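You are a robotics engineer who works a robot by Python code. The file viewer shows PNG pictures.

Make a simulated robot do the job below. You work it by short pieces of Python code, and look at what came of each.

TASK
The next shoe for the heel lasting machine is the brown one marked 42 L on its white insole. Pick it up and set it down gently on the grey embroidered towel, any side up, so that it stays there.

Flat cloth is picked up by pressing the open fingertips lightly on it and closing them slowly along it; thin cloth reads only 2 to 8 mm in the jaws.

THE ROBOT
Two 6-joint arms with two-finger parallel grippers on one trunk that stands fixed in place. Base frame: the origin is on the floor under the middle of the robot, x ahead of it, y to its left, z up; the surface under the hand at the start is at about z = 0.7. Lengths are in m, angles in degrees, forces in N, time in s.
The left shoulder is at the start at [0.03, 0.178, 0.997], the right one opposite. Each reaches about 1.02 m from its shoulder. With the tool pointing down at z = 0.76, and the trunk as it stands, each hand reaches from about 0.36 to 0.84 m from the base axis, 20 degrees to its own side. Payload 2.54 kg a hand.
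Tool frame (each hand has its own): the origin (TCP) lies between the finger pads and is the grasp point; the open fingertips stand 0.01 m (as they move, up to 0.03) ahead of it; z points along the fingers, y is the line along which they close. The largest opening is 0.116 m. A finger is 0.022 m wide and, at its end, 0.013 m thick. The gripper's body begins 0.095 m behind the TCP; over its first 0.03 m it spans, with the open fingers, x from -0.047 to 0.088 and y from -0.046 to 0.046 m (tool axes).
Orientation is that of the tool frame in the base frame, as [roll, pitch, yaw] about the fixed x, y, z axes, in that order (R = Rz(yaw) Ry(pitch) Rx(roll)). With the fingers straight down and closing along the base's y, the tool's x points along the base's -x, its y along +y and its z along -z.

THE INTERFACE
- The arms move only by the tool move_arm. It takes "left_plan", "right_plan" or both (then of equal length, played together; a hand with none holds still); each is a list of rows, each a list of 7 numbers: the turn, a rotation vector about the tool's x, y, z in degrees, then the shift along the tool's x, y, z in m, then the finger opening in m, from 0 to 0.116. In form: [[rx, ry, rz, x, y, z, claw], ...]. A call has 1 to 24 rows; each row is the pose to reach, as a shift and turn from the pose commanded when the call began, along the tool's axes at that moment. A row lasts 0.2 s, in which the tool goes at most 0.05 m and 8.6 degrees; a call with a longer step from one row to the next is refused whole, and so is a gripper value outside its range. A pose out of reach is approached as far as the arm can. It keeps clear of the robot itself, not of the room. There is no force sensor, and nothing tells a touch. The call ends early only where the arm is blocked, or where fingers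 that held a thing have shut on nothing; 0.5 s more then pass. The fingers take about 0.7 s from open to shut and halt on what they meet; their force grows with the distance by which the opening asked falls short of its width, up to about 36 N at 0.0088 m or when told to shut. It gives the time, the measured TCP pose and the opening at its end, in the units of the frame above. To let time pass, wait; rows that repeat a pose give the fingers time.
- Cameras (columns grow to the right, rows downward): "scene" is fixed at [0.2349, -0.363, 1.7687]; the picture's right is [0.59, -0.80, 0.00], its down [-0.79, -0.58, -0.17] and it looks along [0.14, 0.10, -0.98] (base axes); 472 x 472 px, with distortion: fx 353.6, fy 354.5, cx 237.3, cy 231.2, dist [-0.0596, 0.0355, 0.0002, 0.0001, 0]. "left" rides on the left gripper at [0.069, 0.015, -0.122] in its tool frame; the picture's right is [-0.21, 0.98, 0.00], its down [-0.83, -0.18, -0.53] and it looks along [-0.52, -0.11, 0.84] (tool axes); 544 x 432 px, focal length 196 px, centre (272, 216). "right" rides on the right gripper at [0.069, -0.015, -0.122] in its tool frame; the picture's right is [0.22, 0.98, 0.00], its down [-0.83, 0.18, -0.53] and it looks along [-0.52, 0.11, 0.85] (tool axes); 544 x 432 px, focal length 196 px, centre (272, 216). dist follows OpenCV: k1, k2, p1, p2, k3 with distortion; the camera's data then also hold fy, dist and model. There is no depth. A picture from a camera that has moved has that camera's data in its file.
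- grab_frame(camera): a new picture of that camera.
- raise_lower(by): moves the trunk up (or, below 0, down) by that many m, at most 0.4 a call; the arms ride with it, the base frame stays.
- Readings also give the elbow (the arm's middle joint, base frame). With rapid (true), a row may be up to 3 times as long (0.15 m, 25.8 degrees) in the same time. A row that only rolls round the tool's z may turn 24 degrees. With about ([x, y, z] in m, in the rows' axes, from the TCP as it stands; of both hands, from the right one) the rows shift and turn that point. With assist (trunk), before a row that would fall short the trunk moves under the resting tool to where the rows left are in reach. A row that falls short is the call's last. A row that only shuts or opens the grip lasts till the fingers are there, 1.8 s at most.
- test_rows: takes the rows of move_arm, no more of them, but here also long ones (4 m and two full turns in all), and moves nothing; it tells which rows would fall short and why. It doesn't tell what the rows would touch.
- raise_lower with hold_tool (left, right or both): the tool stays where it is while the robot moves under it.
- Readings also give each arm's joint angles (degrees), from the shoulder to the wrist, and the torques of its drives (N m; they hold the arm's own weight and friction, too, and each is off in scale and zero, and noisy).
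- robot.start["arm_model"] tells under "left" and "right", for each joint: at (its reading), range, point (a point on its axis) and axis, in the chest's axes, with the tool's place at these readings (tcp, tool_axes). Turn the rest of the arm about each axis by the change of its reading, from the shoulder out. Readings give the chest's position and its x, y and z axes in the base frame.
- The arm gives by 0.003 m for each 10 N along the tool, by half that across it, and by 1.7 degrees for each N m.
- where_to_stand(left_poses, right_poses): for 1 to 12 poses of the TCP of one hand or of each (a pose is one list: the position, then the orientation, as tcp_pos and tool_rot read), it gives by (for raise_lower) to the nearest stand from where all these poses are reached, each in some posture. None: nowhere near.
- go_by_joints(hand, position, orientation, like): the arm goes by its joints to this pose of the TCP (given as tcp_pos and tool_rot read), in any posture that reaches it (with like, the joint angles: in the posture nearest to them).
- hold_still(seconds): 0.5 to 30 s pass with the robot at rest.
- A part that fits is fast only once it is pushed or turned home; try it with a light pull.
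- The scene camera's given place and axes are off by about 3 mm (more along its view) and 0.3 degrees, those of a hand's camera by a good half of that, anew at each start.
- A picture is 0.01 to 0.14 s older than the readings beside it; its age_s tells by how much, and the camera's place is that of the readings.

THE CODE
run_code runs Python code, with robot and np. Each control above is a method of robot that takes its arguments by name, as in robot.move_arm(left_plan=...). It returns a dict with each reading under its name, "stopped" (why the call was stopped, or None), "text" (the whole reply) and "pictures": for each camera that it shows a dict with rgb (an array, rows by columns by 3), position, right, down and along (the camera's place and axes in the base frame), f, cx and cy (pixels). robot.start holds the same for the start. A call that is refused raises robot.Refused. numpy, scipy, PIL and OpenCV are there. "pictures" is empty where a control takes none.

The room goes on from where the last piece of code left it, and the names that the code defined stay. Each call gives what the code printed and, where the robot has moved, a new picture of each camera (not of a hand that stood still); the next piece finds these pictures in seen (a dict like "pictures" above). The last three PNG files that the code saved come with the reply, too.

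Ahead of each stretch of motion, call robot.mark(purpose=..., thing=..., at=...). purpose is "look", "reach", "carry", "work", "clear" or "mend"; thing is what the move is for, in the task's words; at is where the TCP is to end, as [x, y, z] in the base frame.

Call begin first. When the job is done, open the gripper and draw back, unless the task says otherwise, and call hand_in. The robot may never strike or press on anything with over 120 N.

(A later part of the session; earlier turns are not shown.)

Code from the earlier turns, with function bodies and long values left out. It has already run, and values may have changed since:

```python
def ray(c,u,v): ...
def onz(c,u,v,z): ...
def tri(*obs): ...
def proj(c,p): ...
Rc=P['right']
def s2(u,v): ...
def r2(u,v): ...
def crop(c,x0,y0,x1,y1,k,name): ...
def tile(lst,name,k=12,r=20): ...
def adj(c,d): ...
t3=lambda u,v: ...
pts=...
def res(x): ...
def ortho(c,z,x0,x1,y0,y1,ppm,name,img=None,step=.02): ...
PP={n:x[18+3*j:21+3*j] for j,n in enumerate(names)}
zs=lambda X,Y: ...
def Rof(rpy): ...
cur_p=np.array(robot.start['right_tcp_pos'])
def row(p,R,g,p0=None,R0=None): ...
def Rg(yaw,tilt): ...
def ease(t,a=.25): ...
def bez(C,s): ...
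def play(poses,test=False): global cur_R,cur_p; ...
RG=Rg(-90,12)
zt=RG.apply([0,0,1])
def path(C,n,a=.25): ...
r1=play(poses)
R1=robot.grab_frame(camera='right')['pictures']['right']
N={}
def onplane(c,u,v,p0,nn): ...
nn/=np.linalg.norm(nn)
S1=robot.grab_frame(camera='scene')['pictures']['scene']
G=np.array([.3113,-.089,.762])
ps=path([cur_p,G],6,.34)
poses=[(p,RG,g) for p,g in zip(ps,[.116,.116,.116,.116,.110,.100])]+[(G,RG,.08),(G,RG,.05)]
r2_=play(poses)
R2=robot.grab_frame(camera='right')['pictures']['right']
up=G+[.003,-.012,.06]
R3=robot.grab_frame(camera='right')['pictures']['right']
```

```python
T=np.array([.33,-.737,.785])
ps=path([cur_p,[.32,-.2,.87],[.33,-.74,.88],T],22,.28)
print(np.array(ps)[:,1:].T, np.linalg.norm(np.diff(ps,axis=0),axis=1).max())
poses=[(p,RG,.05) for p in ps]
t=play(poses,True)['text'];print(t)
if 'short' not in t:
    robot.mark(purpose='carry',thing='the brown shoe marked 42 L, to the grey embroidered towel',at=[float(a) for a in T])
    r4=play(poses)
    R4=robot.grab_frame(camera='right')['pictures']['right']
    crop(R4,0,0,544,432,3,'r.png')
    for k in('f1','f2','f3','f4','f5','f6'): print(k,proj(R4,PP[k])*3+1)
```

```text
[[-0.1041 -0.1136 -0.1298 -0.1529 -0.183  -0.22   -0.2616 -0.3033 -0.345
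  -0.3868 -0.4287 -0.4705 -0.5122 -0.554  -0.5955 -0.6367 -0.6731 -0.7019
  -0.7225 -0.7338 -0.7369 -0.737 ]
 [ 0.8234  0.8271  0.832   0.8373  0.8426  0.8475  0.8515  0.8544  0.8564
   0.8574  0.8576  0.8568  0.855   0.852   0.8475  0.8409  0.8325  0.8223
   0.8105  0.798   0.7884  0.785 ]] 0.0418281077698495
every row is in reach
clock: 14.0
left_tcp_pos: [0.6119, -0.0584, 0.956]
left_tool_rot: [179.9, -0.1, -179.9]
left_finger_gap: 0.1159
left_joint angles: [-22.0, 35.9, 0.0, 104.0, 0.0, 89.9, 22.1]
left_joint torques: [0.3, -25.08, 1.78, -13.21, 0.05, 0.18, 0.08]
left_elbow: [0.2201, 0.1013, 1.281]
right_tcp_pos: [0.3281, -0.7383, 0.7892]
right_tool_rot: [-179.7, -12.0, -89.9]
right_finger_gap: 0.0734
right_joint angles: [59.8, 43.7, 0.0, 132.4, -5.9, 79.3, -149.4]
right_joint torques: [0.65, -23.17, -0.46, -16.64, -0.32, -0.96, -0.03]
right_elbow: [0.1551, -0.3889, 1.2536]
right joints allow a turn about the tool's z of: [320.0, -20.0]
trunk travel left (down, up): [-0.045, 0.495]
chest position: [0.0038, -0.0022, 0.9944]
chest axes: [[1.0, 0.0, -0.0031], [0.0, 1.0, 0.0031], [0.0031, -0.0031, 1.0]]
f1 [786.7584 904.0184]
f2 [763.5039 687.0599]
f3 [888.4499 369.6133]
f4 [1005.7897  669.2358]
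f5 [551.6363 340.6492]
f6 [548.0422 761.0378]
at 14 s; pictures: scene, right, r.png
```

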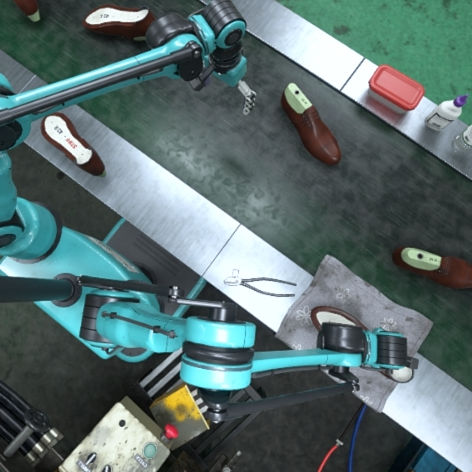

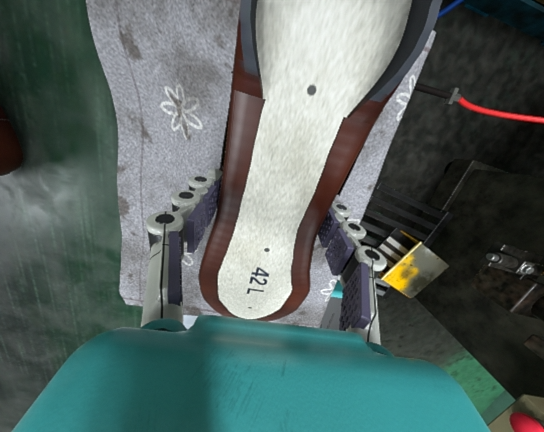

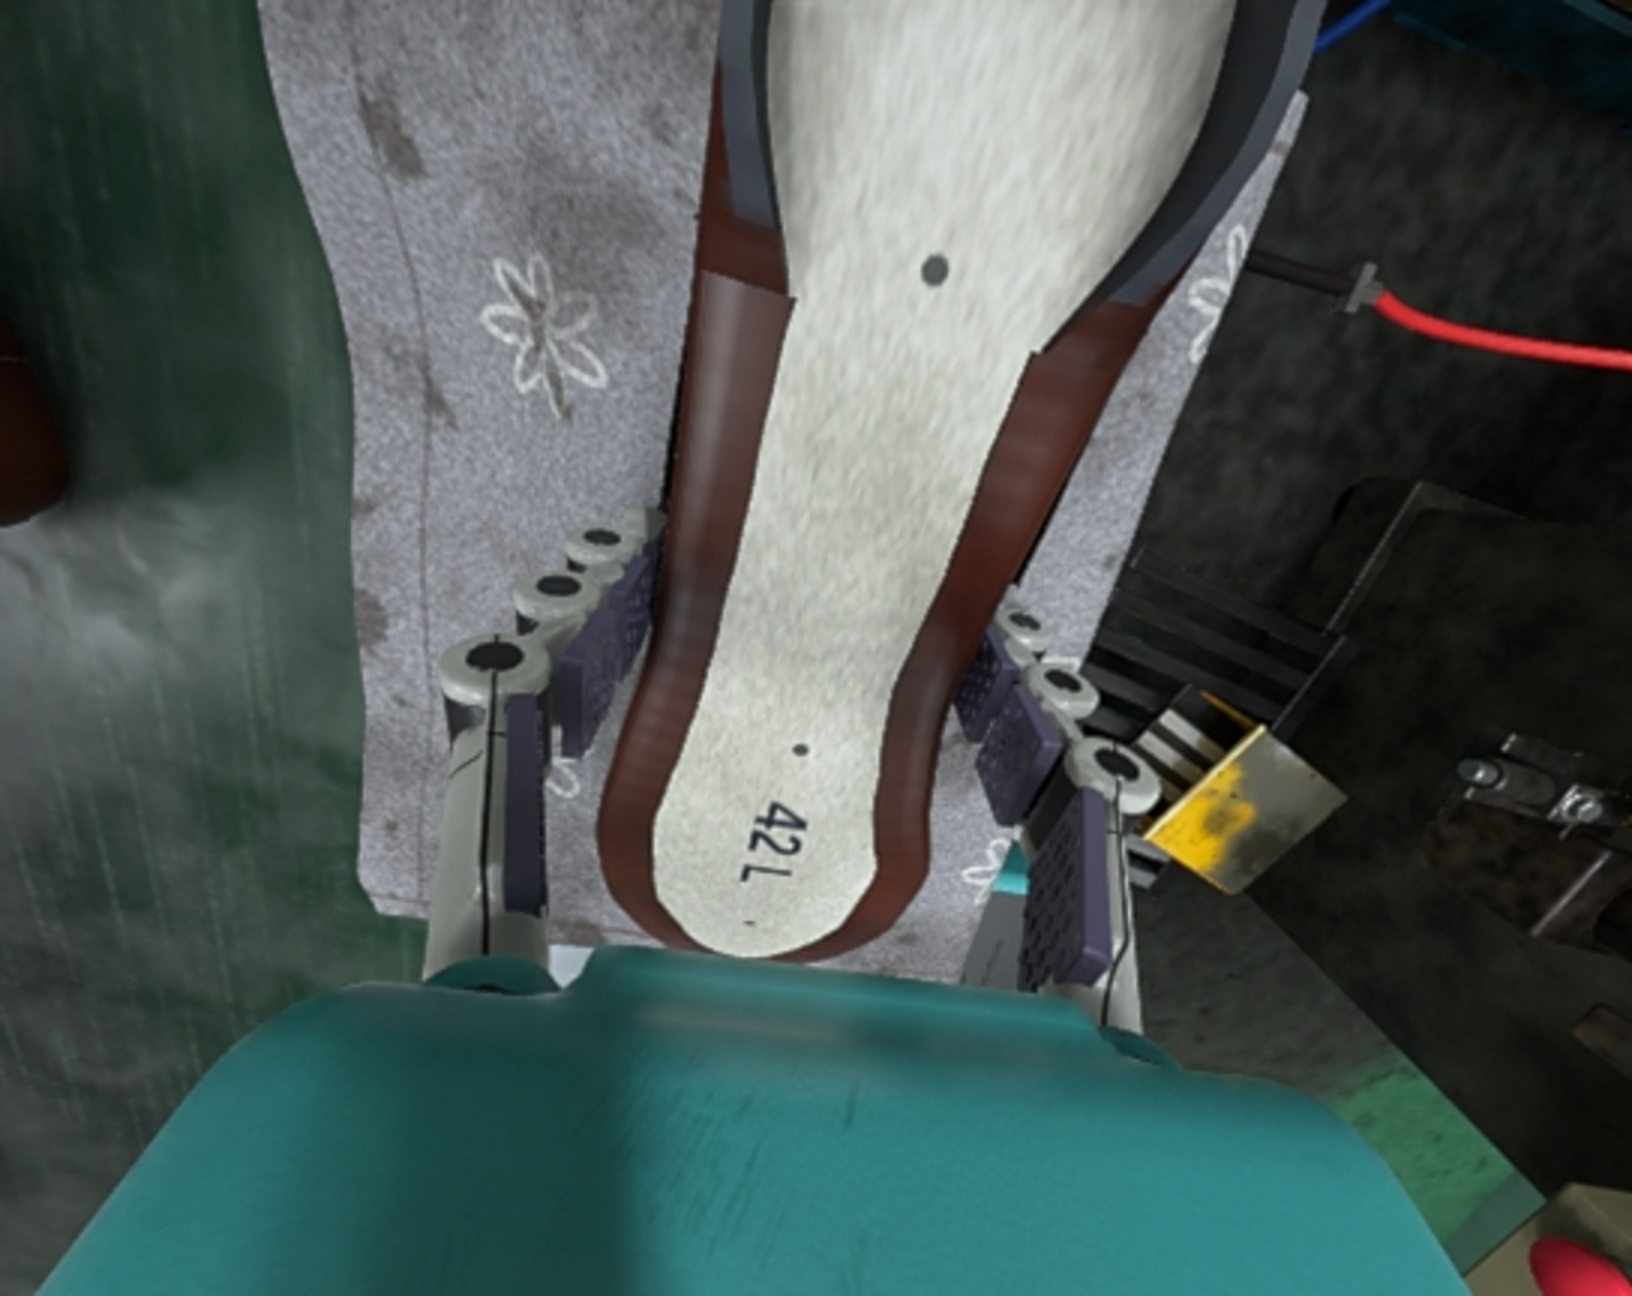

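```python
print(tri((R4,*t3(543,333)),(Rc,*pts['f5']['R'])))
D=np.array([.33,-.737,.763])
robot.mark(purpose='carry',thing='the brown shoe marked 42 L, down on the grey embroidered towel',at=[float(a) for a in D])
r5=play([(np.array([.33,-.737,z]),RG,.05) for z in(.782,.777,.772,.7685,.766,.764,.763)])
R5=robot.grab_frame(camera='right')['pictures']['right']
crop(R5,0,0,544,432,3,'r.png')
```

```text
(array([ 0.4291, -0.7921,  0.6976]), [0.0013, 0.0013])
clock: 15.6
left_tcp_pos: [0.6118, -0.0582, 0.9561]
left_tool_rot: [179.9, -0.1, -179.9]
left_finger_gap: 0.1159
left_joint angles: [-22.0, 35.9, 0.0, 104.0, 0.0, 89.9, 22.1]
left_joint torques: [0.14, -24.31, 0.48, -12.94, 0.17, 0.09, 0.01]
left_elbow: [0.2201, 0.1013, 1.281]
right_tcp_pos: [0.328, -0.7359, 0.7675]
right_tool_rot: [-179.7, -12.1, -89.9]
right_finger_gap: 0.0734
right_joint angles: [59.7, 45.9, 0.0, 135.2, -5.9, 79.2, -149.3]
right_joint torques: [0.37, -22.52, -0.44, -14.49, -0.3, -0.54, 0.0]
right_elbow: [0.158, -0.3978, 1.2416]
right joints allow a turn about the tool's z of: [320.0, -20.0]
trunk travel left (down, up): [-0.045, 0.495]
chest position: [0.0037, -0.0021, 0.9944]
chest axes: [[1.0, 0.0, -0.003], [0.0, 1.0, 0.0029], [0.003, -0.0029, 1.0]]
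at 16 s; pictures: scene, right, r.png
```

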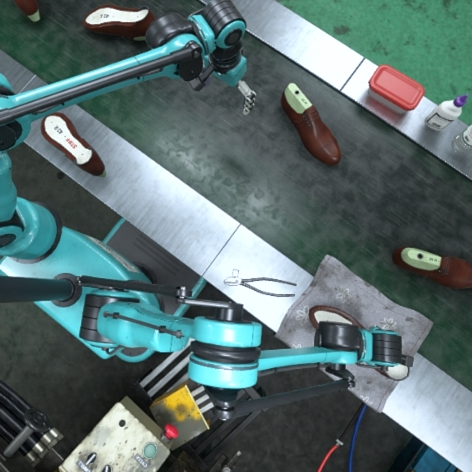

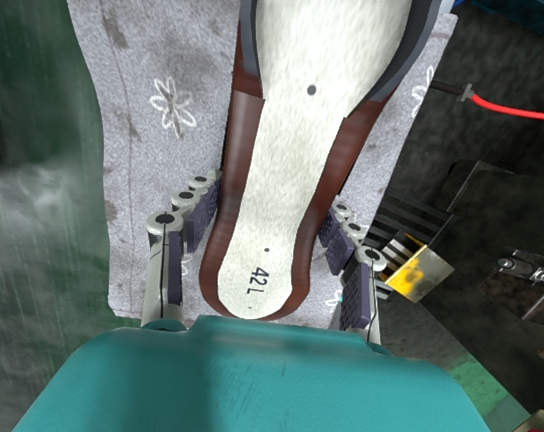

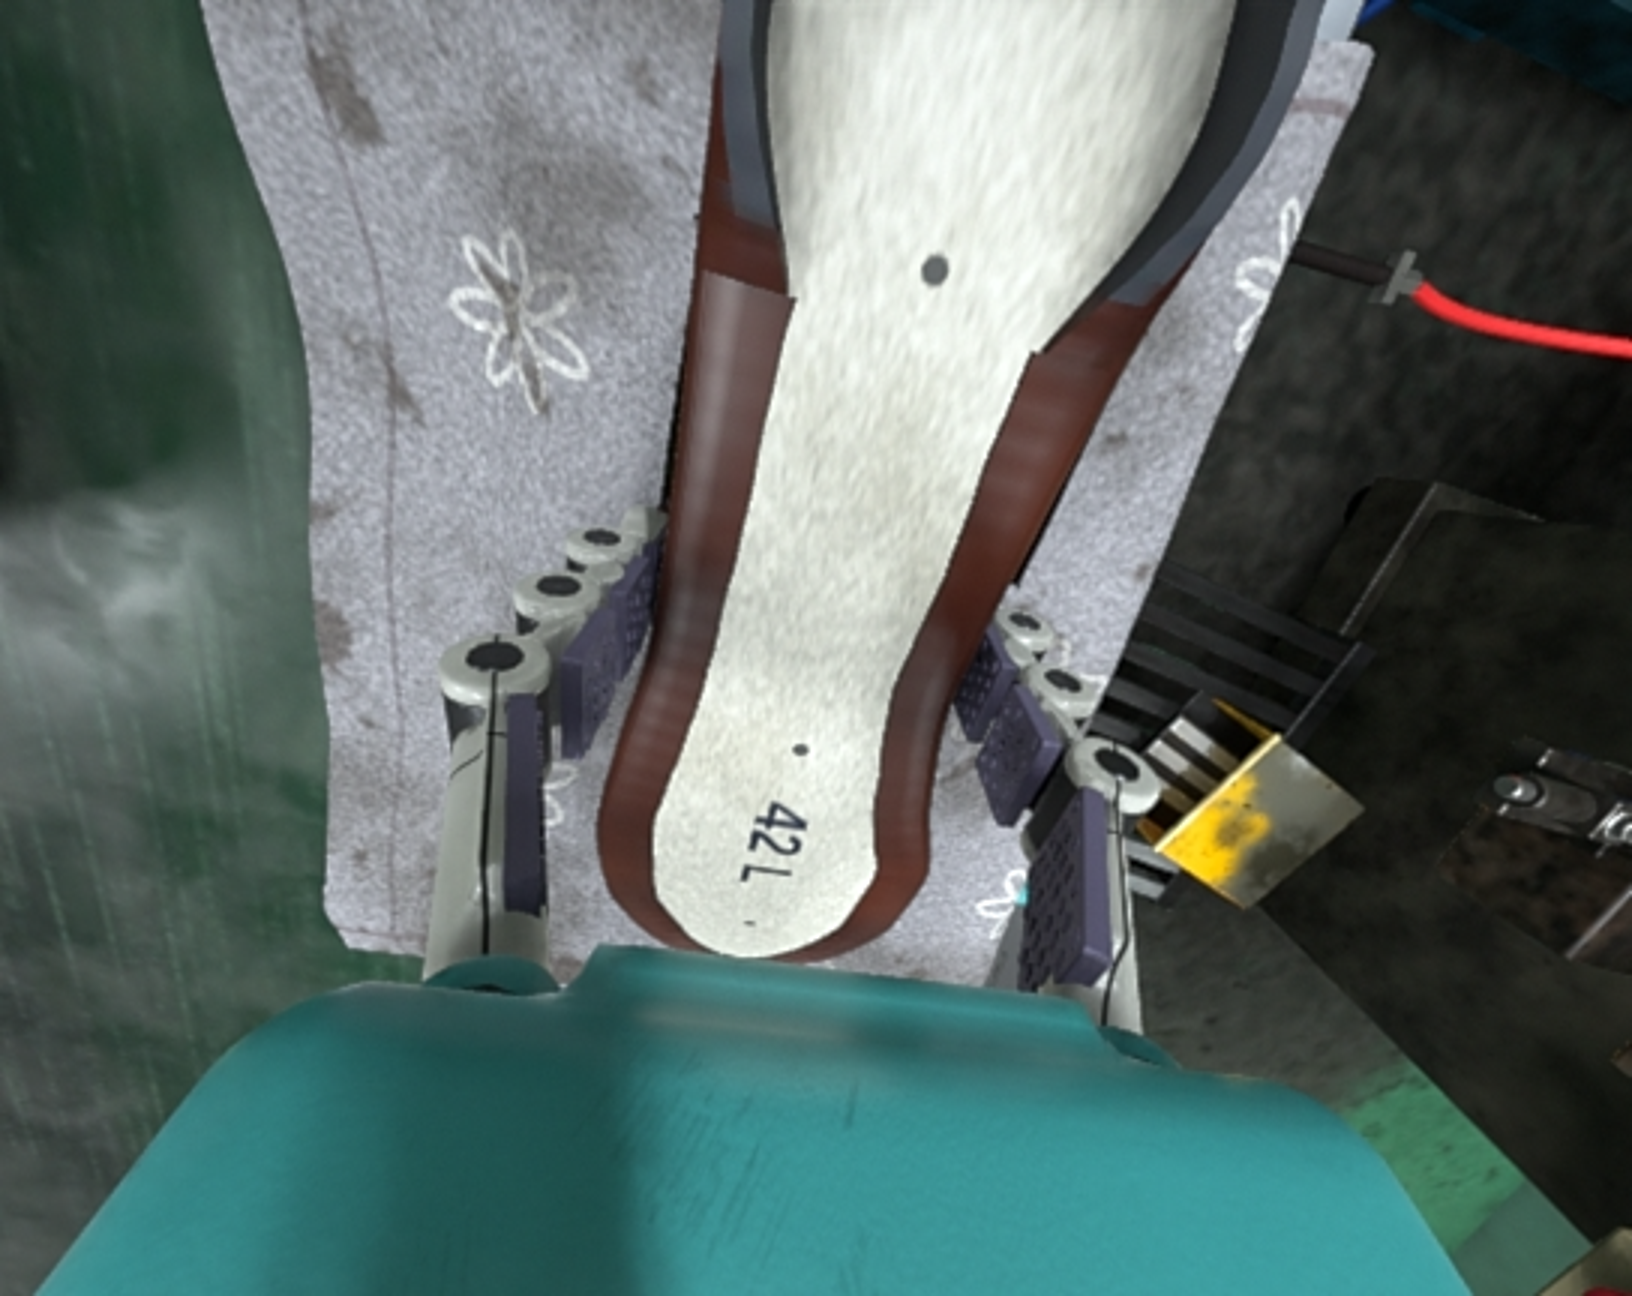

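```python
D=np.array([.33,-.737,.7625])
robot.mark(purpose='clear',thing='the brown shoe marked 42 L',at=[float(a) for a in D])
r6=play([(D,RG,g) for g in(.07,.078,.092,.116)])
```

```text
clock: 17.6
left_tcp_pos: [0.6117, -0.058, 0.9561]
left_tool_rot: [179.9, -0.1, -179.9]
left_finger_gap: 0.1159
left_joint angles: [-22.0, 36.0, 0.0, 104.0, 0.0, 89.9, 22.1]
left_joint torques: [0.1, -24.5, 0.81, -13.72, 0.05, 0.17, 0.01]
left_elbow: [0.2227, 0.0994, 1.2829]
right_tcp_pos: [0.3299, -0.7359, 0.7662]
right_tool_rot: [-180.0, -11.9, -89.9]
right_finger_gap: 0.1162
right_joint angles: [59.6, 46.3, 0.0, 135.2, -6.0, 79.5, -149.2]
right_joint torques: [0.44, -21.08, -0.51, -13.19, -0.17, -0.37, -0.02]
right_elbow: [0.162, -0.3995, 1.2437]
right joints allow a turn about the tool's z of: [320.0, -20.0]
trunk travel left (down, up): [-0.045, 0.495]
chest position: [0.0031, -0.0029, 0.9948]
chest axes: [[1.0, 0.0, -0.0028], [0.0, 1.0, 0.0023], [0.0028, -0.0023, 1.0]]
at 18 s; pictures: scene, right
```

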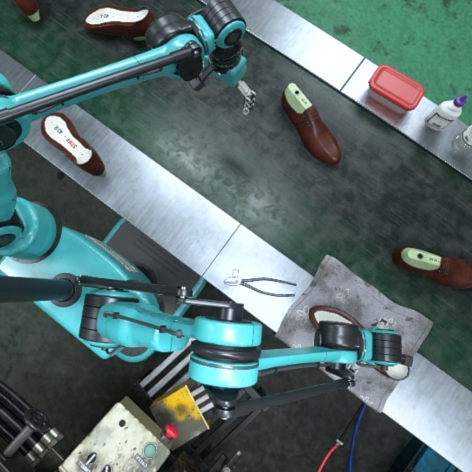

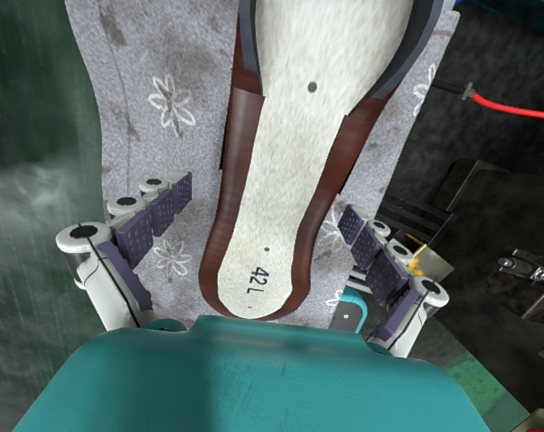

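```python
E=D-.18*zt
robot.mark(purpose='clear',thing='the brown shoe marked 42 L',at=[float(a) for a in E])
r7=play([(p,RG,.116) for p in path([cur_p,E],7,.35)])
R7=robot.grab_frame(camera='right')['pictures']['right']
crop(R7,0,0,544,432,3,'r.png')
sh=np.array(r5['right_tcp_pos'])-np.array(r2_['right_tcp_pos'])
for k in('heel','mid','toe'): print(k,proj(R7,N[k]+sh)*3+1)
```

```text
clock: 19.4
left_tcp_pos: [0.6117, -0.0581, 0.9561]
left_tool_rot: [179.9, -0.1, -179.9]
left_finger_gap: 0.1159
left_joint angles: [-22.1, 36.1, 0.0, 104.0, 0.0, 90.0, 22.1]
left_joint torques: [0.35, -24.56, 2.16, -13.09, 0.21, 0.13, 0.12]
left_elbow: [0.2227, 0.0994, 1.2829]
right_tcp_pos: [0.3288, -0.7001, 0.9416]
right_tool_rot: [-180.0, -11.9, -89.9]
right_finger_gap: 0.1162
right_joint angles: [57.7, 25.9, 0.0, 113.4, -6.3, 79.8, -147.2]
right_joint torques: [0.31, -18.61, -0.45, -16.6, -0.19, -0.49, -0.02]
right_elbow: [0.1144, -0.3079, 1.3141]
right joints allow a turn about the tool's z of: [320.0, -20.0]
trunk travel left (down, up): [-0.045, 0.495]
chest position: [0.0029, -0.0025, 0.9948]
chest axes: [[1.0, 0.0, -0.0026], [0.0, 1.0, 0.0019], [0.0026, -0.0019, 1.0]]
heel [857.4646 271.9254]
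mid [806.7913 502.6107]
toe [775.5432 641.4438]
at 19 s; pictures: scene, right, r.png
```

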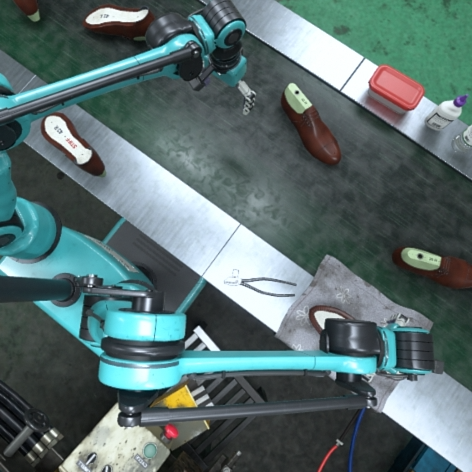

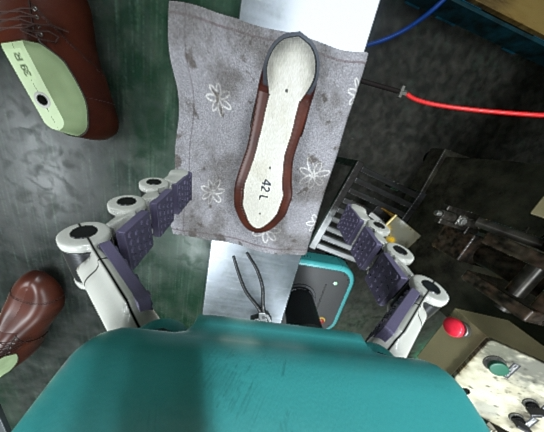

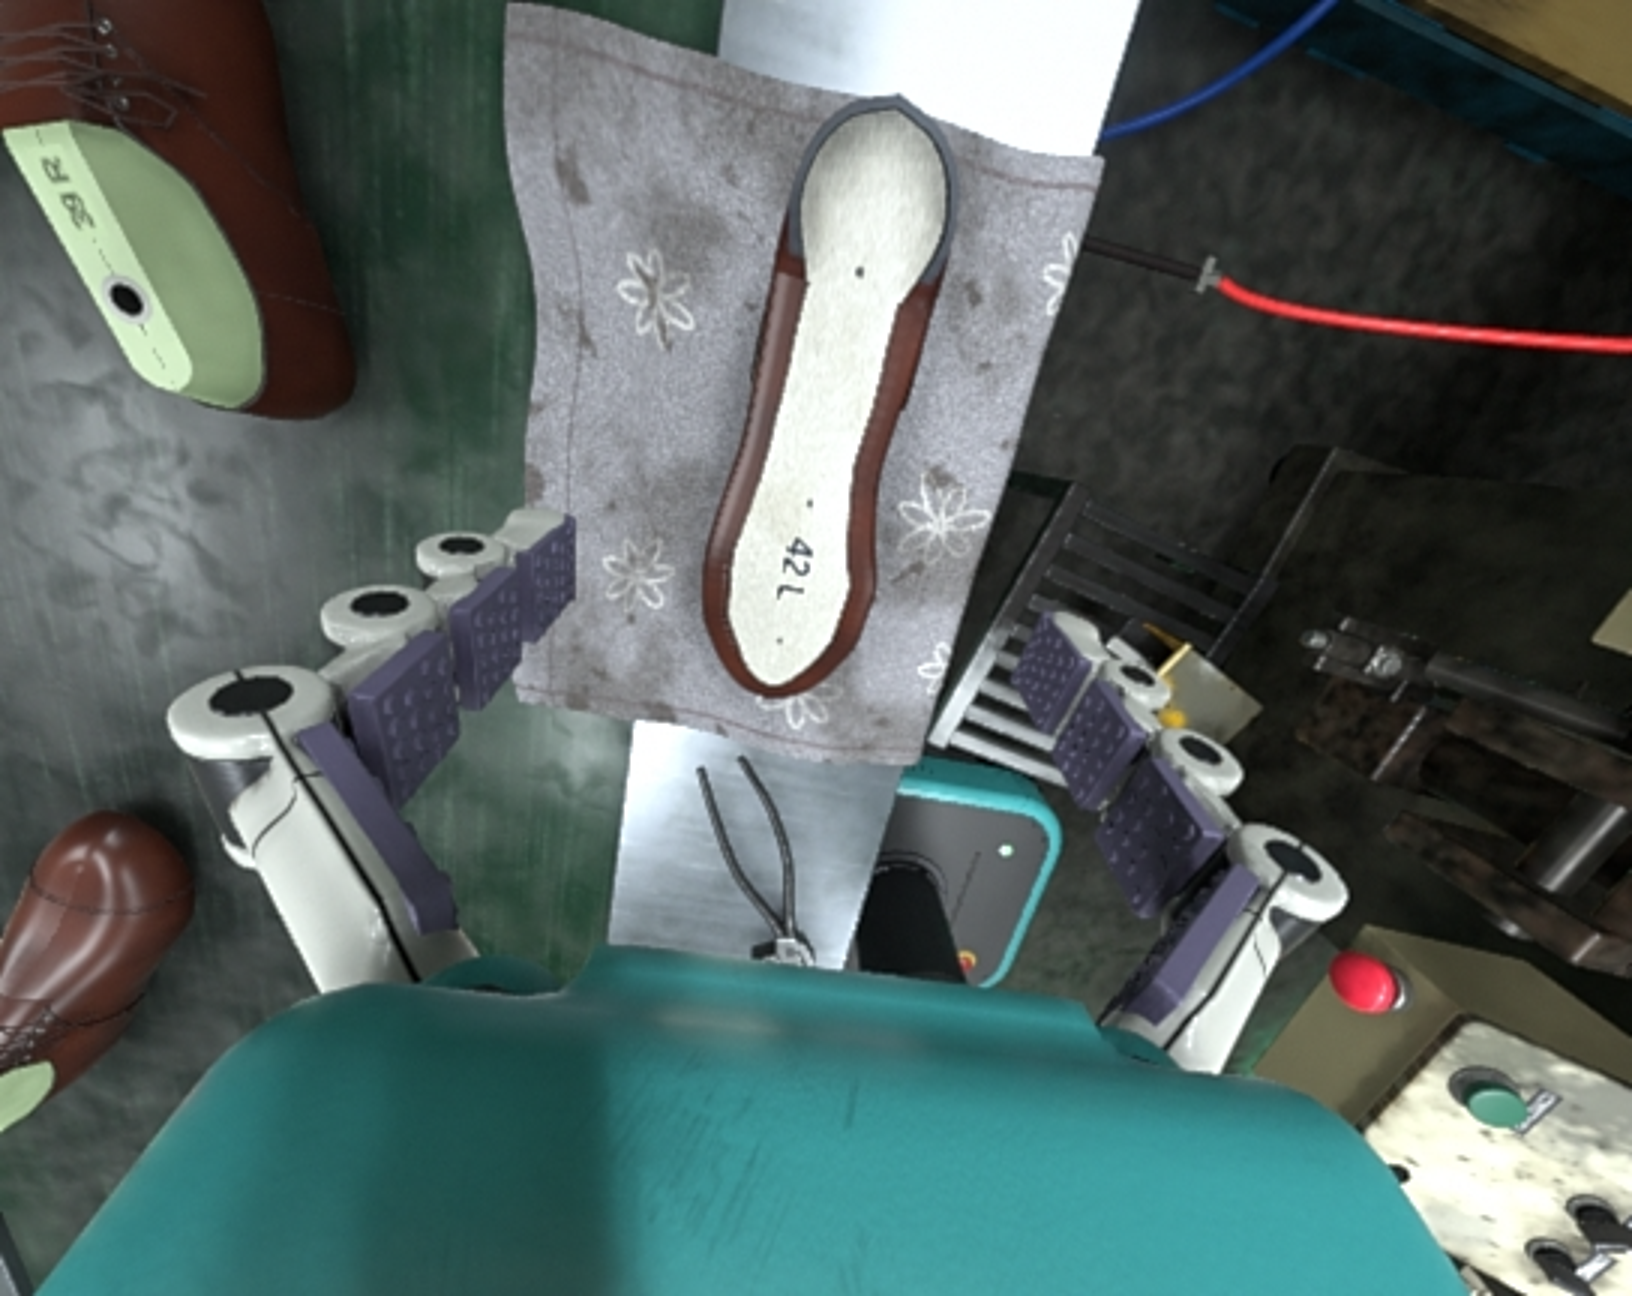

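Request:
hand_in()

```text
Handed in.
```

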